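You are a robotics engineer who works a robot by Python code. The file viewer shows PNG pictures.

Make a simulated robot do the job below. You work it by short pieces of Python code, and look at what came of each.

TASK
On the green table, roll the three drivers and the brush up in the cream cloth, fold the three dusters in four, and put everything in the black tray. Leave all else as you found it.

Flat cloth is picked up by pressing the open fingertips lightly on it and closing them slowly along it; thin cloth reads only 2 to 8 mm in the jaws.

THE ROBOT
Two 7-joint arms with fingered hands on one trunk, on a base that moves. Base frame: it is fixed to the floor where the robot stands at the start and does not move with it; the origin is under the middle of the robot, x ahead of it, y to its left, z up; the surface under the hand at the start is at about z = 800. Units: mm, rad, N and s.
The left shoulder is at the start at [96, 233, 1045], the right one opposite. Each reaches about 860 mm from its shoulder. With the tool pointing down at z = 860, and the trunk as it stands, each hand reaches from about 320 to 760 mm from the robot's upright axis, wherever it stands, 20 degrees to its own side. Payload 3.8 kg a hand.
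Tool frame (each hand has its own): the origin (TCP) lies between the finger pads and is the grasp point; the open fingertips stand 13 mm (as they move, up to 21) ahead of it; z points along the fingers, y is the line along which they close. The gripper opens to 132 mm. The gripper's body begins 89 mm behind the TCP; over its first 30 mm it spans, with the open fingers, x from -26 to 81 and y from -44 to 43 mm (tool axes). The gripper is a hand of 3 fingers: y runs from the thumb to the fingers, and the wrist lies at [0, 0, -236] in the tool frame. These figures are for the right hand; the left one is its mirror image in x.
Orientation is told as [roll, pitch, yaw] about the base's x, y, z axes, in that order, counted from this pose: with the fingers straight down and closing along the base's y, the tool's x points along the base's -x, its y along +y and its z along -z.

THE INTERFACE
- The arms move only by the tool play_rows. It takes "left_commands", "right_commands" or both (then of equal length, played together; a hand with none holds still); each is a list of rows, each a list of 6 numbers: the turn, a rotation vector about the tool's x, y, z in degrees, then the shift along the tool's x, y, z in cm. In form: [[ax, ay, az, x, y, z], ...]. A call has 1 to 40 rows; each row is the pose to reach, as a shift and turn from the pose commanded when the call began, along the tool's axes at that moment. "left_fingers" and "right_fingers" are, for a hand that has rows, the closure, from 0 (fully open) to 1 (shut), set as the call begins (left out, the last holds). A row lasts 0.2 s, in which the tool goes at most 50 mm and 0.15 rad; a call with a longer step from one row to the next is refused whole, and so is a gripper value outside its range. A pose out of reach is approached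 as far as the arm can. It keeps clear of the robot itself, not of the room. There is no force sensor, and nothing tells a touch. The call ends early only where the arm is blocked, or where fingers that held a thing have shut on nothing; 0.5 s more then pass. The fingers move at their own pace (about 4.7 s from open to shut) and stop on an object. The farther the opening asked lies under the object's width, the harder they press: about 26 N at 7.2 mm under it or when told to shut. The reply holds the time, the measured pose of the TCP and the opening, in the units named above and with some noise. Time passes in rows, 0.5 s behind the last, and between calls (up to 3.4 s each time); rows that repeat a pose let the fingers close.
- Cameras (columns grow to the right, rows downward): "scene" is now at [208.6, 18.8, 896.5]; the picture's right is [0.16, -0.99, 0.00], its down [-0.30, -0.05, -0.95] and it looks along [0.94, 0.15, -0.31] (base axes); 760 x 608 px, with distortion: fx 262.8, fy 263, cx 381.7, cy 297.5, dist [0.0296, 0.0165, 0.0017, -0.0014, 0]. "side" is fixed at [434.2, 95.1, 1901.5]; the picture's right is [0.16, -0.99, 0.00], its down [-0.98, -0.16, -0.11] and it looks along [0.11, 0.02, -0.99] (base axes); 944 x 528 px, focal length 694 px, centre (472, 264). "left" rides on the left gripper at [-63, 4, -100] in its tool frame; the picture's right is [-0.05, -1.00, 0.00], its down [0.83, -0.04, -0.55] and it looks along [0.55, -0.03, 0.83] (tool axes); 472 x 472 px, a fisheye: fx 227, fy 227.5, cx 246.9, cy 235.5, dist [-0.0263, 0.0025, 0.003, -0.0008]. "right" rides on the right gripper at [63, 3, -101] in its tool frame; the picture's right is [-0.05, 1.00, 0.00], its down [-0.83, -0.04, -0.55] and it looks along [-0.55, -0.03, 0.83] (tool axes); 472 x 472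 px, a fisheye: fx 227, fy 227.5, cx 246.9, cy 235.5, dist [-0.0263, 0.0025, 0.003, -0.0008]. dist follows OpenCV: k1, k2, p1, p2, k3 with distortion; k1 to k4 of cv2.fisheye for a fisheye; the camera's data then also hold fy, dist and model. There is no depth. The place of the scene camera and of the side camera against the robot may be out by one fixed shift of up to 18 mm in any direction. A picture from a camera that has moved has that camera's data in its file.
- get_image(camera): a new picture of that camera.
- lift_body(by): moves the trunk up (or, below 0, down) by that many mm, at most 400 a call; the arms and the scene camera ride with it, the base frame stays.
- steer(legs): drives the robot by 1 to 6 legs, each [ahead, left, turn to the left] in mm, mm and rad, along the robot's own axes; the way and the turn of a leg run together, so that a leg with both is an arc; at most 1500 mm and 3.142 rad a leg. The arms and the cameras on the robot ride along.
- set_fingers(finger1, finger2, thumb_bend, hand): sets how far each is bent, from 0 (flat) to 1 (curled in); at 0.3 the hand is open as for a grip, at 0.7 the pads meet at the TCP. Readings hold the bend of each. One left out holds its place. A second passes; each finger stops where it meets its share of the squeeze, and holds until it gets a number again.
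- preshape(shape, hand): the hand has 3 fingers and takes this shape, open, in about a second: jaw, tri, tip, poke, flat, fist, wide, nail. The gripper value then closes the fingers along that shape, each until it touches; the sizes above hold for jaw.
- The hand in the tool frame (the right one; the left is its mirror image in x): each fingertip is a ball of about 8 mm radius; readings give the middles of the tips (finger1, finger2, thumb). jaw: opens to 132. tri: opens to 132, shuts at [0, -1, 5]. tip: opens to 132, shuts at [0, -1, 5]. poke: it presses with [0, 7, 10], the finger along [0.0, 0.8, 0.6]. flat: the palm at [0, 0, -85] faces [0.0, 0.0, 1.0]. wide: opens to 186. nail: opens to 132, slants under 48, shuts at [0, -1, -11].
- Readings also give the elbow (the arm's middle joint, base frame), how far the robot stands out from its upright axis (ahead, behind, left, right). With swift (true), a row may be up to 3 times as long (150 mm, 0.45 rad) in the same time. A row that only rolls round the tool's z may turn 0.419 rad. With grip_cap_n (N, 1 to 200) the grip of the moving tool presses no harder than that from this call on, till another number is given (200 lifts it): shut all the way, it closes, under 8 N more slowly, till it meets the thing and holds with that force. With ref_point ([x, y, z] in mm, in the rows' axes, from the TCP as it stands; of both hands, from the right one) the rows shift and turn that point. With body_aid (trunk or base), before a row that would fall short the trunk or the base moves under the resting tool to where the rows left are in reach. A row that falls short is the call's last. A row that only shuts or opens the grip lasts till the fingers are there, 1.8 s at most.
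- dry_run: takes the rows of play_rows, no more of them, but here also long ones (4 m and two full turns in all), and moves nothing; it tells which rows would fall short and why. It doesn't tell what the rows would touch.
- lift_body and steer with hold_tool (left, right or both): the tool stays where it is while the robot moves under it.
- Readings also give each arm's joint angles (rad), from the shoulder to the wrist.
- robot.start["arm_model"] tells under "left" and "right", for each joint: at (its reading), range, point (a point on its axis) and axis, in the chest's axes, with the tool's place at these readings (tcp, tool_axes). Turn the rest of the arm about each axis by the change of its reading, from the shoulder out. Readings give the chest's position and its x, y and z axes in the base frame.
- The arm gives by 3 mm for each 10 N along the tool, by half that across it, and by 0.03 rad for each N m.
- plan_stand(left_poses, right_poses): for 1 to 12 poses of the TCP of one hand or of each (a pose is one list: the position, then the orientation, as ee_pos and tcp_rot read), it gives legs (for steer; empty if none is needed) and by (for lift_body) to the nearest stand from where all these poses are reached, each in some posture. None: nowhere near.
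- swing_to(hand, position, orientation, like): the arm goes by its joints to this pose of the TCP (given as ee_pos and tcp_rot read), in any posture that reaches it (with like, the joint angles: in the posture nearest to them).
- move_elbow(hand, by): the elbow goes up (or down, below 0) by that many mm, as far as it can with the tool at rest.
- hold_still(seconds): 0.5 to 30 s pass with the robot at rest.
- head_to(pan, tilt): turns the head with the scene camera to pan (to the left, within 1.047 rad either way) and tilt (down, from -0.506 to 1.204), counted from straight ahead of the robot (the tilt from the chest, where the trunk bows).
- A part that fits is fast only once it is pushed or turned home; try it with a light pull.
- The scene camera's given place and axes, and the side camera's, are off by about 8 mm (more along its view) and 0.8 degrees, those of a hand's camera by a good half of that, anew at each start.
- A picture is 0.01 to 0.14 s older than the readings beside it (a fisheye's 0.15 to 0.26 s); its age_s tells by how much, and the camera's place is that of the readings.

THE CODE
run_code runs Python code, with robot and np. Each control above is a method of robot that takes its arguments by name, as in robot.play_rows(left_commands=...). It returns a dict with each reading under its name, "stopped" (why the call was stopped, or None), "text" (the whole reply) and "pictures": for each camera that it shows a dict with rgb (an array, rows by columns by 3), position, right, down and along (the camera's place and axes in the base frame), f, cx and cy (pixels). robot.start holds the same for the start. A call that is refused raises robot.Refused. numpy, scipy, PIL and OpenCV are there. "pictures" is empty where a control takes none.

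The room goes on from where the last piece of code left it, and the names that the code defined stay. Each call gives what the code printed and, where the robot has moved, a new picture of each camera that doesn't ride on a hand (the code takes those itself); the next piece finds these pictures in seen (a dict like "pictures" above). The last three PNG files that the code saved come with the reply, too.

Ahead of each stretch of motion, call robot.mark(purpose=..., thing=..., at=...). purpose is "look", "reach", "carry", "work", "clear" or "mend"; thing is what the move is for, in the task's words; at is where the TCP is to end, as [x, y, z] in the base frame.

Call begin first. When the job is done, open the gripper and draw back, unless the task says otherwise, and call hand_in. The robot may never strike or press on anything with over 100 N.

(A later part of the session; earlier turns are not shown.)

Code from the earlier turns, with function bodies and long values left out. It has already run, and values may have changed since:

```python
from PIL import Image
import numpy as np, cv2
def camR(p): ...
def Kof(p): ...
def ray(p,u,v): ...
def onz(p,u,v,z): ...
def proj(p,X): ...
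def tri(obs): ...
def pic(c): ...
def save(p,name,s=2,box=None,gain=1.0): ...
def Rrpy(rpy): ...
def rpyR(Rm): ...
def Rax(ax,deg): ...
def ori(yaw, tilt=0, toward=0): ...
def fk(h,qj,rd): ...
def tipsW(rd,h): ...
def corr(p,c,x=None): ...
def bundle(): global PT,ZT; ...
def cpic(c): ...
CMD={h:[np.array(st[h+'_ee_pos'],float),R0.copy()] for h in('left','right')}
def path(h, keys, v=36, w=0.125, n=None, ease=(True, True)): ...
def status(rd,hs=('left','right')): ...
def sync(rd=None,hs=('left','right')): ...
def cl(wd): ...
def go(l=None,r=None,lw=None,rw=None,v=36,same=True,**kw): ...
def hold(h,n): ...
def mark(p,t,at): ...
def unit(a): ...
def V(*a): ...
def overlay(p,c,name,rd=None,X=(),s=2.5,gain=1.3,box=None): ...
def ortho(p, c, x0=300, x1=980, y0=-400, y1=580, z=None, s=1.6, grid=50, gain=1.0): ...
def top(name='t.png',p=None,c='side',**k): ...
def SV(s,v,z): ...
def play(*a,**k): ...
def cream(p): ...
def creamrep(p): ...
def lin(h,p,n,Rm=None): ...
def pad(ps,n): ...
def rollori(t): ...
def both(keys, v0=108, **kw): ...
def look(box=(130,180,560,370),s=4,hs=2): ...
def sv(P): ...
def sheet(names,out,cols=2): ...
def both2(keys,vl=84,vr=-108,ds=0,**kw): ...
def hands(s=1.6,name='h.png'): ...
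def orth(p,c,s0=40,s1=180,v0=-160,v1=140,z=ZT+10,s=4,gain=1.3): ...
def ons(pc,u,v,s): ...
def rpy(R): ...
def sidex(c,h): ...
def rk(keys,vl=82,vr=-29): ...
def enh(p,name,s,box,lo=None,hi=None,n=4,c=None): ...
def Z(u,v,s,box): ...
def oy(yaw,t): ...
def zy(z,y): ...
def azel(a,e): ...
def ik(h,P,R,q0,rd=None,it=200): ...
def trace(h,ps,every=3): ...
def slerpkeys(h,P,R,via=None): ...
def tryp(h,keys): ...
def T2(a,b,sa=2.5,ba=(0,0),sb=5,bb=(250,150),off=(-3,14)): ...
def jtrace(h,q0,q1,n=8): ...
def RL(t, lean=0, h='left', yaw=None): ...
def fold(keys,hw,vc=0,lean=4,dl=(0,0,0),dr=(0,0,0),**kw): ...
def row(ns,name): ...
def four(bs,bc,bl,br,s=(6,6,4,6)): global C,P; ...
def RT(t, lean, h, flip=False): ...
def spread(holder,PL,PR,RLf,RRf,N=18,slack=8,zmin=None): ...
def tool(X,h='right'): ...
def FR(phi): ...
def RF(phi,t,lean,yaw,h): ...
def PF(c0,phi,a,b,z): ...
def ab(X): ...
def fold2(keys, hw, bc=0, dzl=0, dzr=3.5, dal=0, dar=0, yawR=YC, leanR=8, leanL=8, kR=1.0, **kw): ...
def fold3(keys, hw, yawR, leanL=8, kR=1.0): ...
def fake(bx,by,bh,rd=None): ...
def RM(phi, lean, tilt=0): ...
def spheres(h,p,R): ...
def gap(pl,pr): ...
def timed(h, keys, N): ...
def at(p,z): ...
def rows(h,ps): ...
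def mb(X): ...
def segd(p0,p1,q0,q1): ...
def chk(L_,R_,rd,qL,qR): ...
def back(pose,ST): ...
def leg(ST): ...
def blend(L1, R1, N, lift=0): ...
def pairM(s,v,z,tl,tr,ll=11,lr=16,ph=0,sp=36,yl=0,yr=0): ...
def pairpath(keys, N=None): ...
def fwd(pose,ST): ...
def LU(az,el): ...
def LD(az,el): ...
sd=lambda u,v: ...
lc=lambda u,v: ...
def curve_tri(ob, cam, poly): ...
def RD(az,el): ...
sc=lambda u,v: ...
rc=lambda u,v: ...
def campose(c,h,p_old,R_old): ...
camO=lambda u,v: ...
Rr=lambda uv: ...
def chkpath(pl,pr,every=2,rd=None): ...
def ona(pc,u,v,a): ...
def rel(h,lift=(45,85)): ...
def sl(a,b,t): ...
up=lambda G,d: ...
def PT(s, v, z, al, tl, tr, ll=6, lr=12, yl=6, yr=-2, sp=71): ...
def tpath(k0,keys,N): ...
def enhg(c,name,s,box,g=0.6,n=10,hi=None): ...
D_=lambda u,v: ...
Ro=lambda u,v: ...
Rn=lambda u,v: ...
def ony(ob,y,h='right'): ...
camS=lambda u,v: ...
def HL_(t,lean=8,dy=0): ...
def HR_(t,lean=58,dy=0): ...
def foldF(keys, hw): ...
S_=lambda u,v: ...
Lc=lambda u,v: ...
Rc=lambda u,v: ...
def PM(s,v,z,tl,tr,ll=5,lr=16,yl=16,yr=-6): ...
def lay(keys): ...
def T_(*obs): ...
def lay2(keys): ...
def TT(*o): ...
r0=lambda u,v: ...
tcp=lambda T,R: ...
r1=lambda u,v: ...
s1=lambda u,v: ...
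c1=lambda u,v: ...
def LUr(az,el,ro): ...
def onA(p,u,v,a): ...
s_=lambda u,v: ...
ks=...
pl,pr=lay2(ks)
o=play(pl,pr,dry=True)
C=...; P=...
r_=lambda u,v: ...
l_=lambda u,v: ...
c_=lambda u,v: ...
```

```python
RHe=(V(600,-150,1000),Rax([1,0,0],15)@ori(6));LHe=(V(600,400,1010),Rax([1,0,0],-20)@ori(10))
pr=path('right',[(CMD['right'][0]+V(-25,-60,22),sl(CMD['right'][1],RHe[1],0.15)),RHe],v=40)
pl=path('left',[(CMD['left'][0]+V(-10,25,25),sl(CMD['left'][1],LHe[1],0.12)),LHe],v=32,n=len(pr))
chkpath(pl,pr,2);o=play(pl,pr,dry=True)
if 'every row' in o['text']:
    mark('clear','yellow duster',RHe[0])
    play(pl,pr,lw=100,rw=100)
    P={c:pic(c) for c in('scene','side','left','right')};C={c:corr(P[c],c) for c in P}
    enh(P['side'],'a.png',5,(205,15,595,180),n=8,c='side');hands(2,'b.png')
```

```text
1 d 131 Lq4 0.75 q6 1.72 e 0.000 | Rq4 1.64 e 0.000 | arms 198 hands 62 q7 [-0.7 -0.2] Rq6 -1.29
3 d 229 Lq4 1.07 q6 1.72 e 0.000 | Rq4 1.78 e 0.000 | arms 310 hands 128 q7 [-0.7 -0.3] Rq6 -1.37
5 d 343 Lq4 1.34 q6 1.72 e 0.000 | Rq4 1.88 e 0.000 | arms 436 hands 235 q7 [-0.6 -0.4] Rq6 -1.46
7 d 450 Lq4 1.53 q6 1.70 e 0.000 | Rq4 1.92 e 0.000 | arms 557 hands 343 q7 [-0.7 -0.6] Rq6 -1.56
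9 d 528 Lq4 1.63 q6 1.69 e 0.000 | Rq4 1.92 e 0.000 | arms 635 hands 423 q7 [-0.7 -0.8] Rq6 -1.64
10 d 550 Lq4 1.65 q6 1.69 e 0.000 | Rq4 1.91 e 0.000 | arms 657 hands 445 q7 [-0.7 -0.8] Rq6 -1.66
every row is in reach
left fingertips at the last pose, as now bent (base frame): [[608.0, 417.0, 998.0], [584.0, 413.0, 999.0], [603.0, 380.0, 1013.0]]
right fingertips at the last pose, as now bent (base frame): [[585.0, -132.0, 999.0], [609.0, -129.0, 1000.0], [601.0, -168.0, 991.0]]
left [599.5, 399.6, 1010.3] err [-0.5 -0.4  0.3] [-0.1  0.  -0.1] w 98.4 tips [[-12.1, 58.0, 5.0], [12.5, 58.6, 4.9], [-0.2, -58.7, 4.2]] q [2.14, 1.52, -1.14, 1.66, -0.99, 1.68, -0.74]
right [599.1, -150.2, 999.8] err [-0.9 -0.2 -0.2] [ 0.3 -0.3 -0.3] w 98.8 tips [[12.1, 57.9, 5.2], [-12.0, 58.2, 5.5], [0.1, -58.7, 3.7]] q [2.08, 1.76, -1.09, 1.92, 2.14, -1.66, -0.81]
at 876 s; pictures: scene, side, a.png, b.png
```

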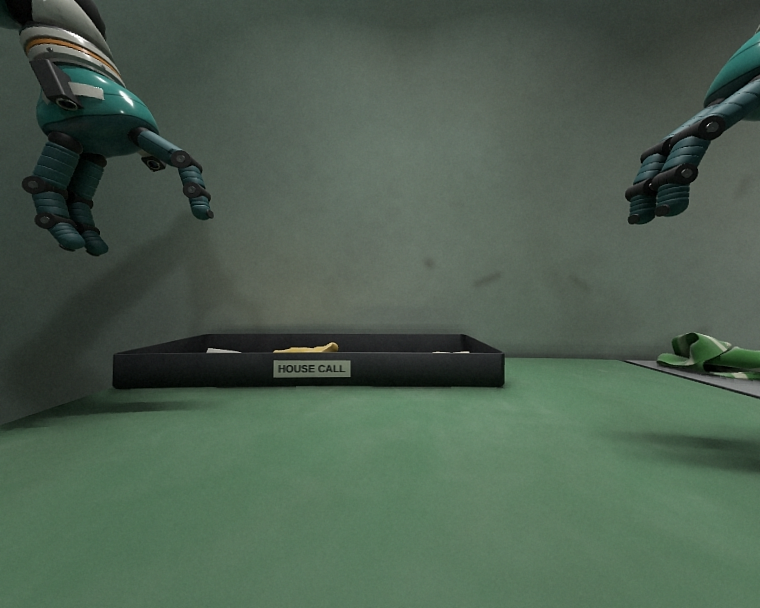

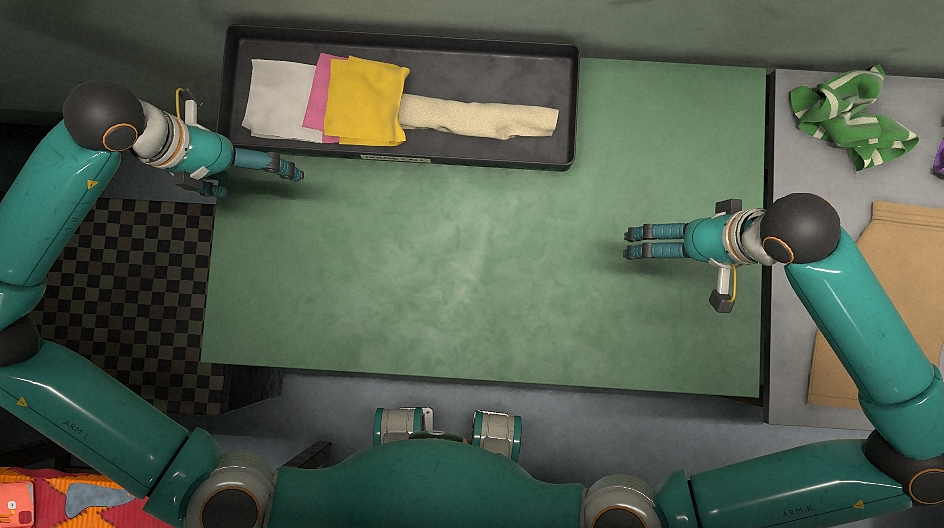

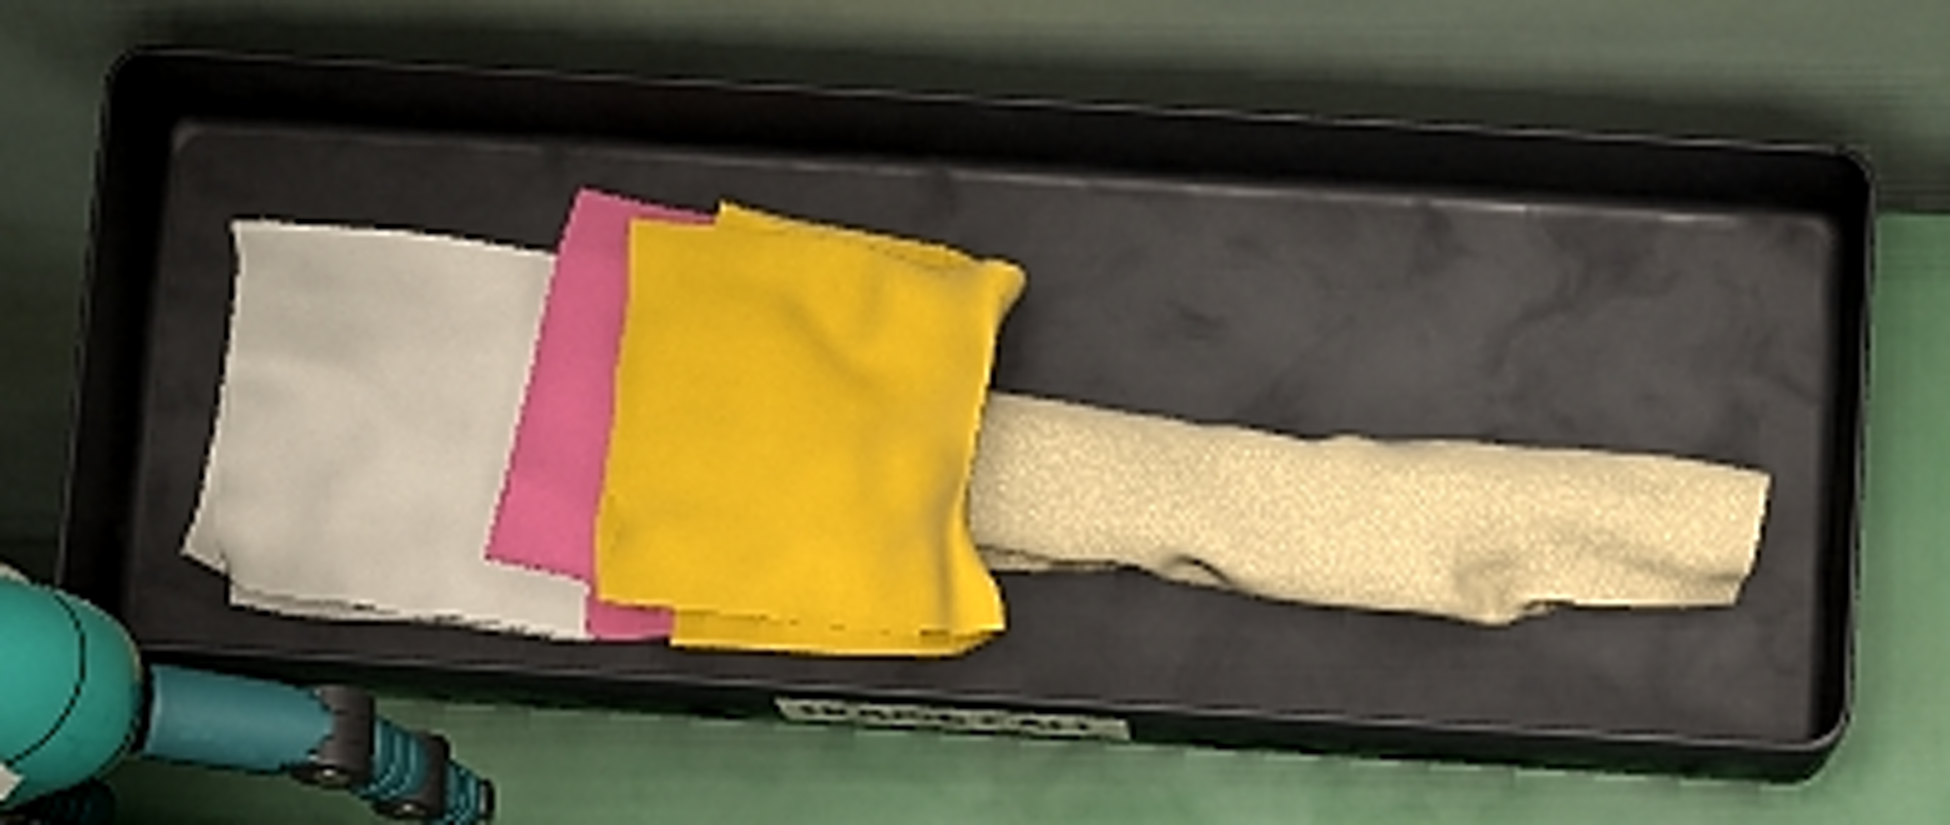

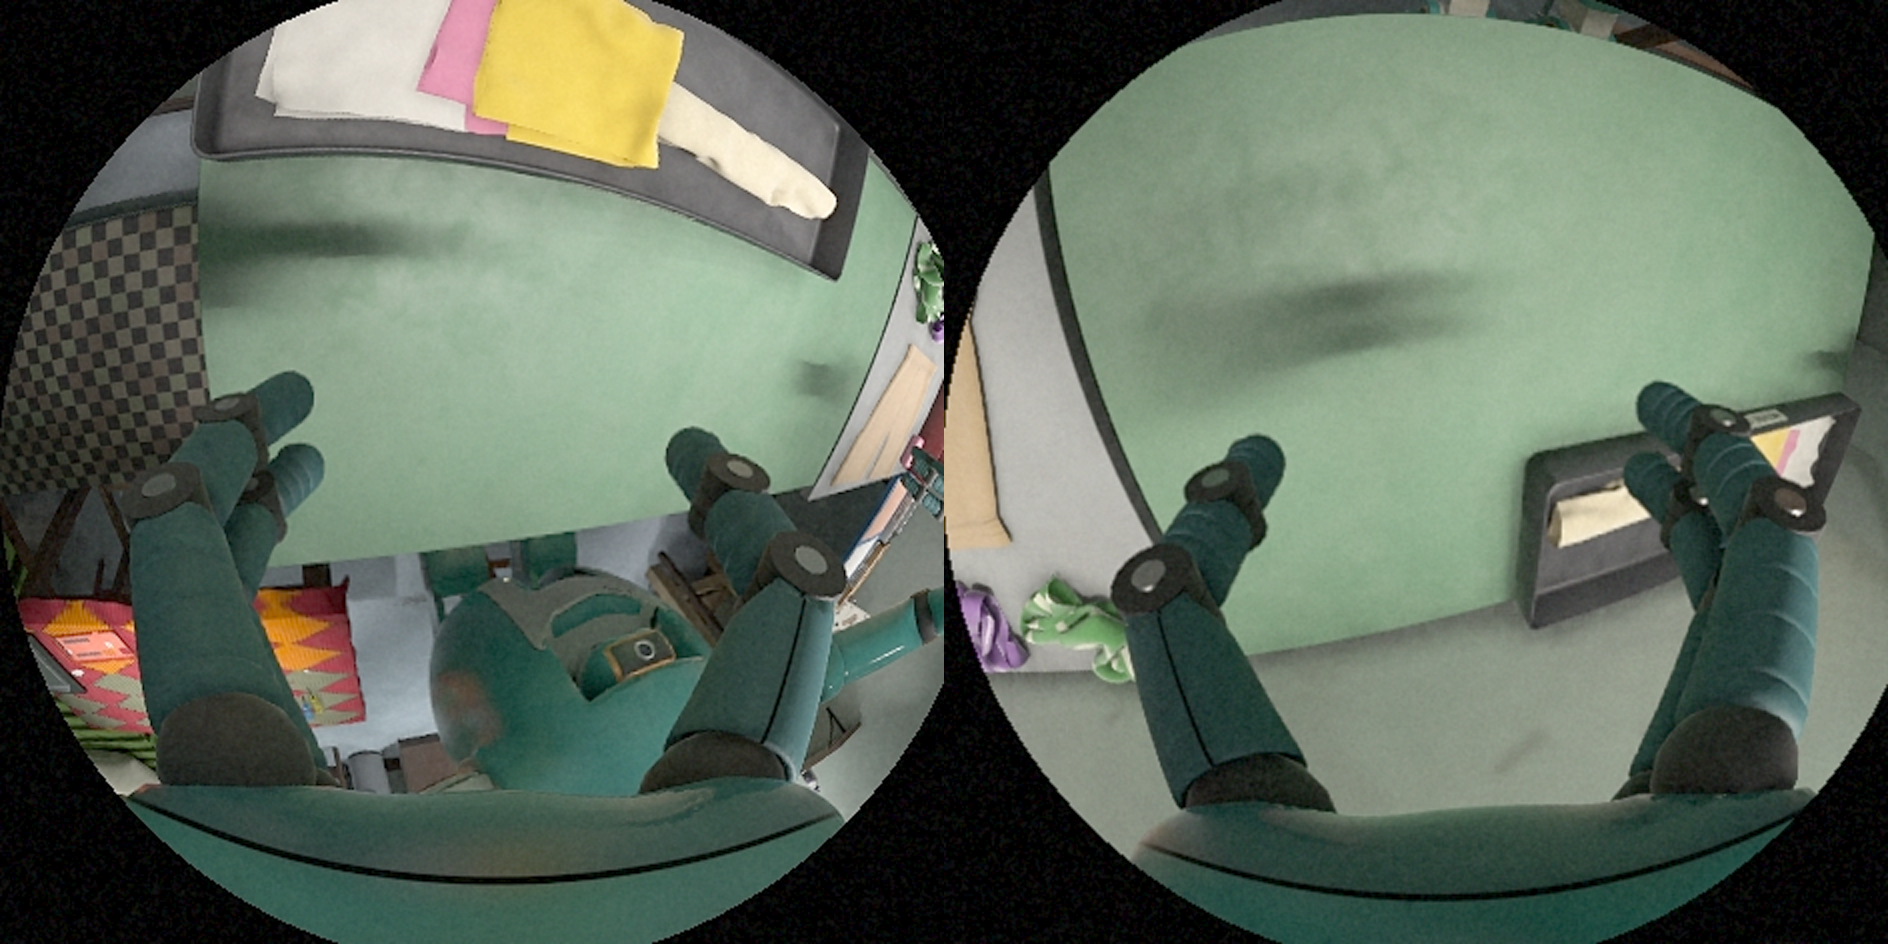

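```python
s0=robot.start['pictures']['side']['rgb'];s1=P['side']['rgb']
Image.fromarray(np.vstack([s0,s1])).resize((1416,1584),Image.BICUBIC).save('a.png')
```

```text
at 876 s; pictures: a.png
```

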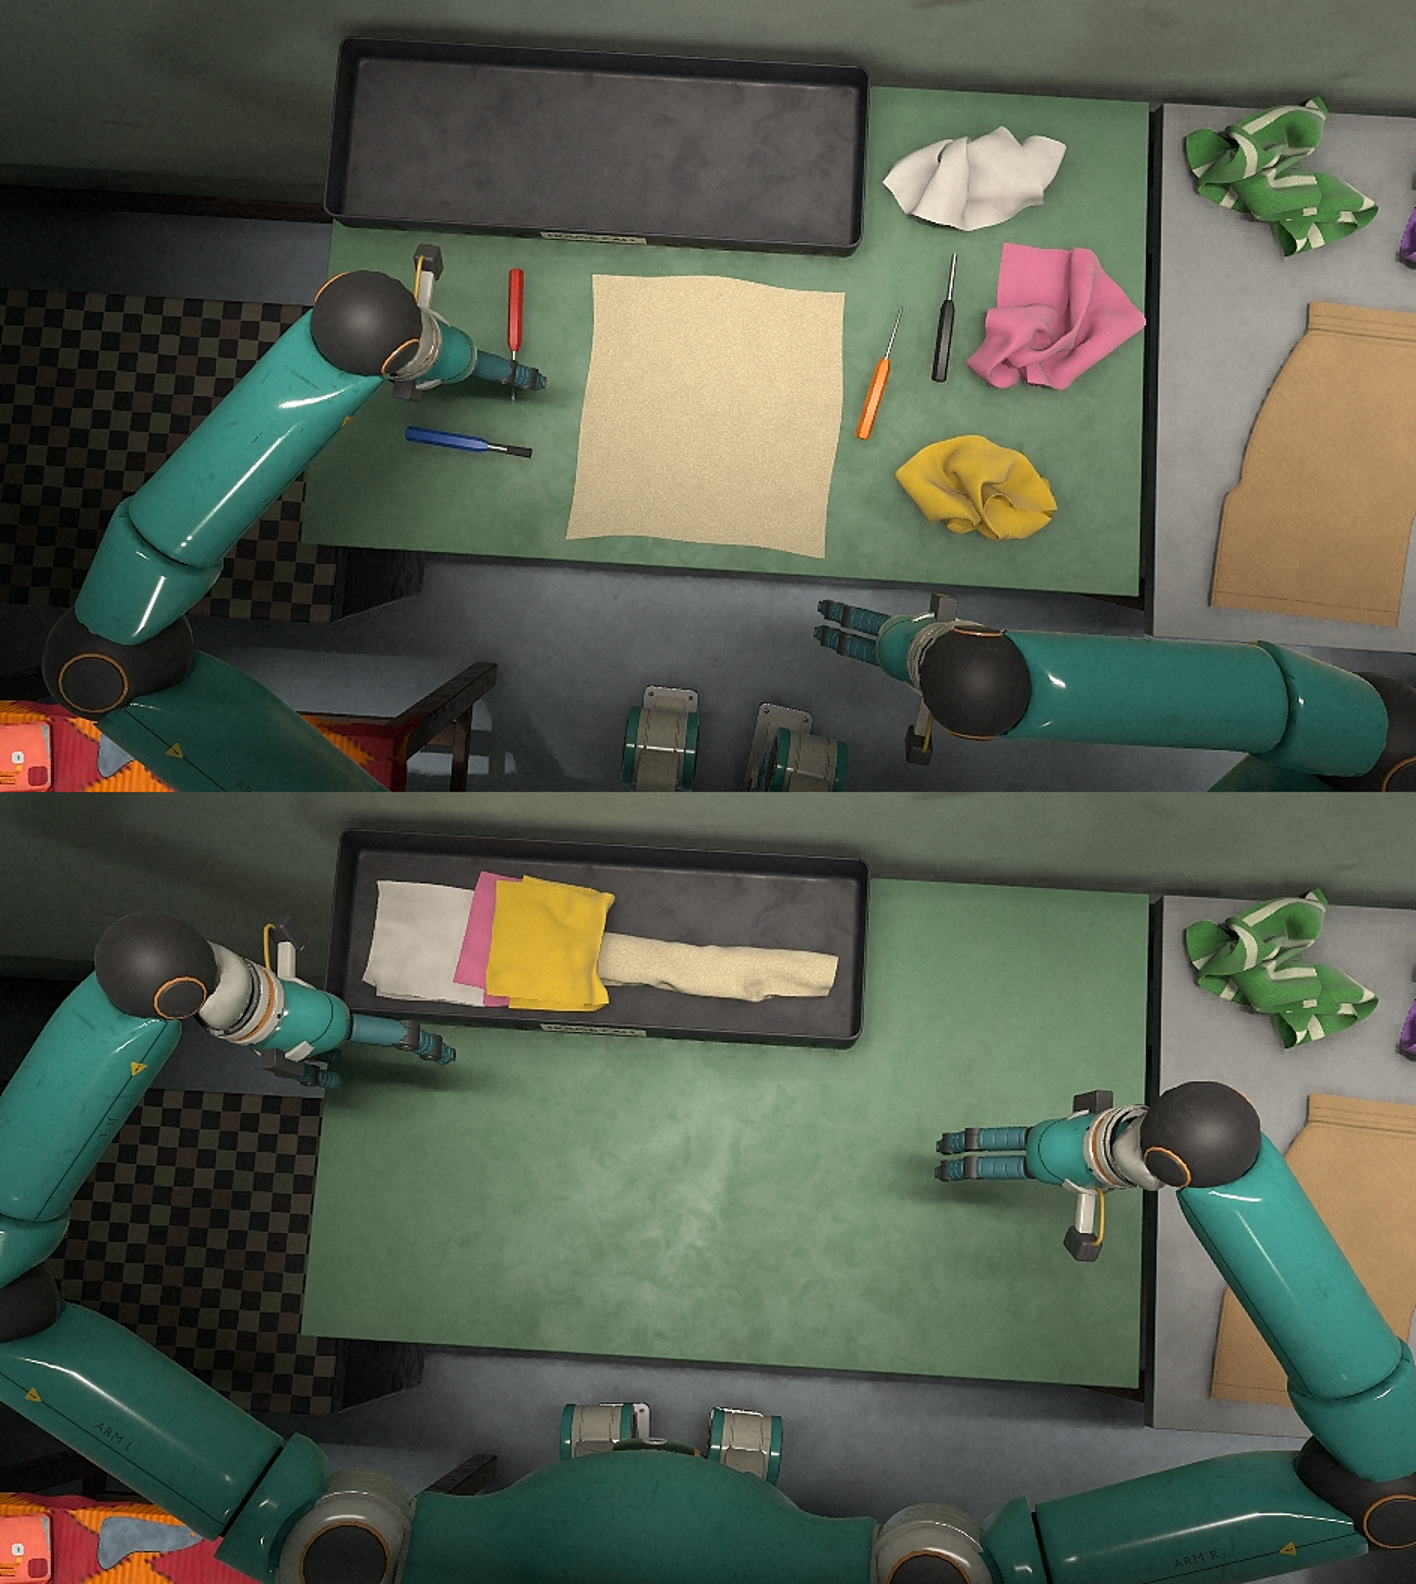

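Request:
hand_in()

```text
Handed in.
```

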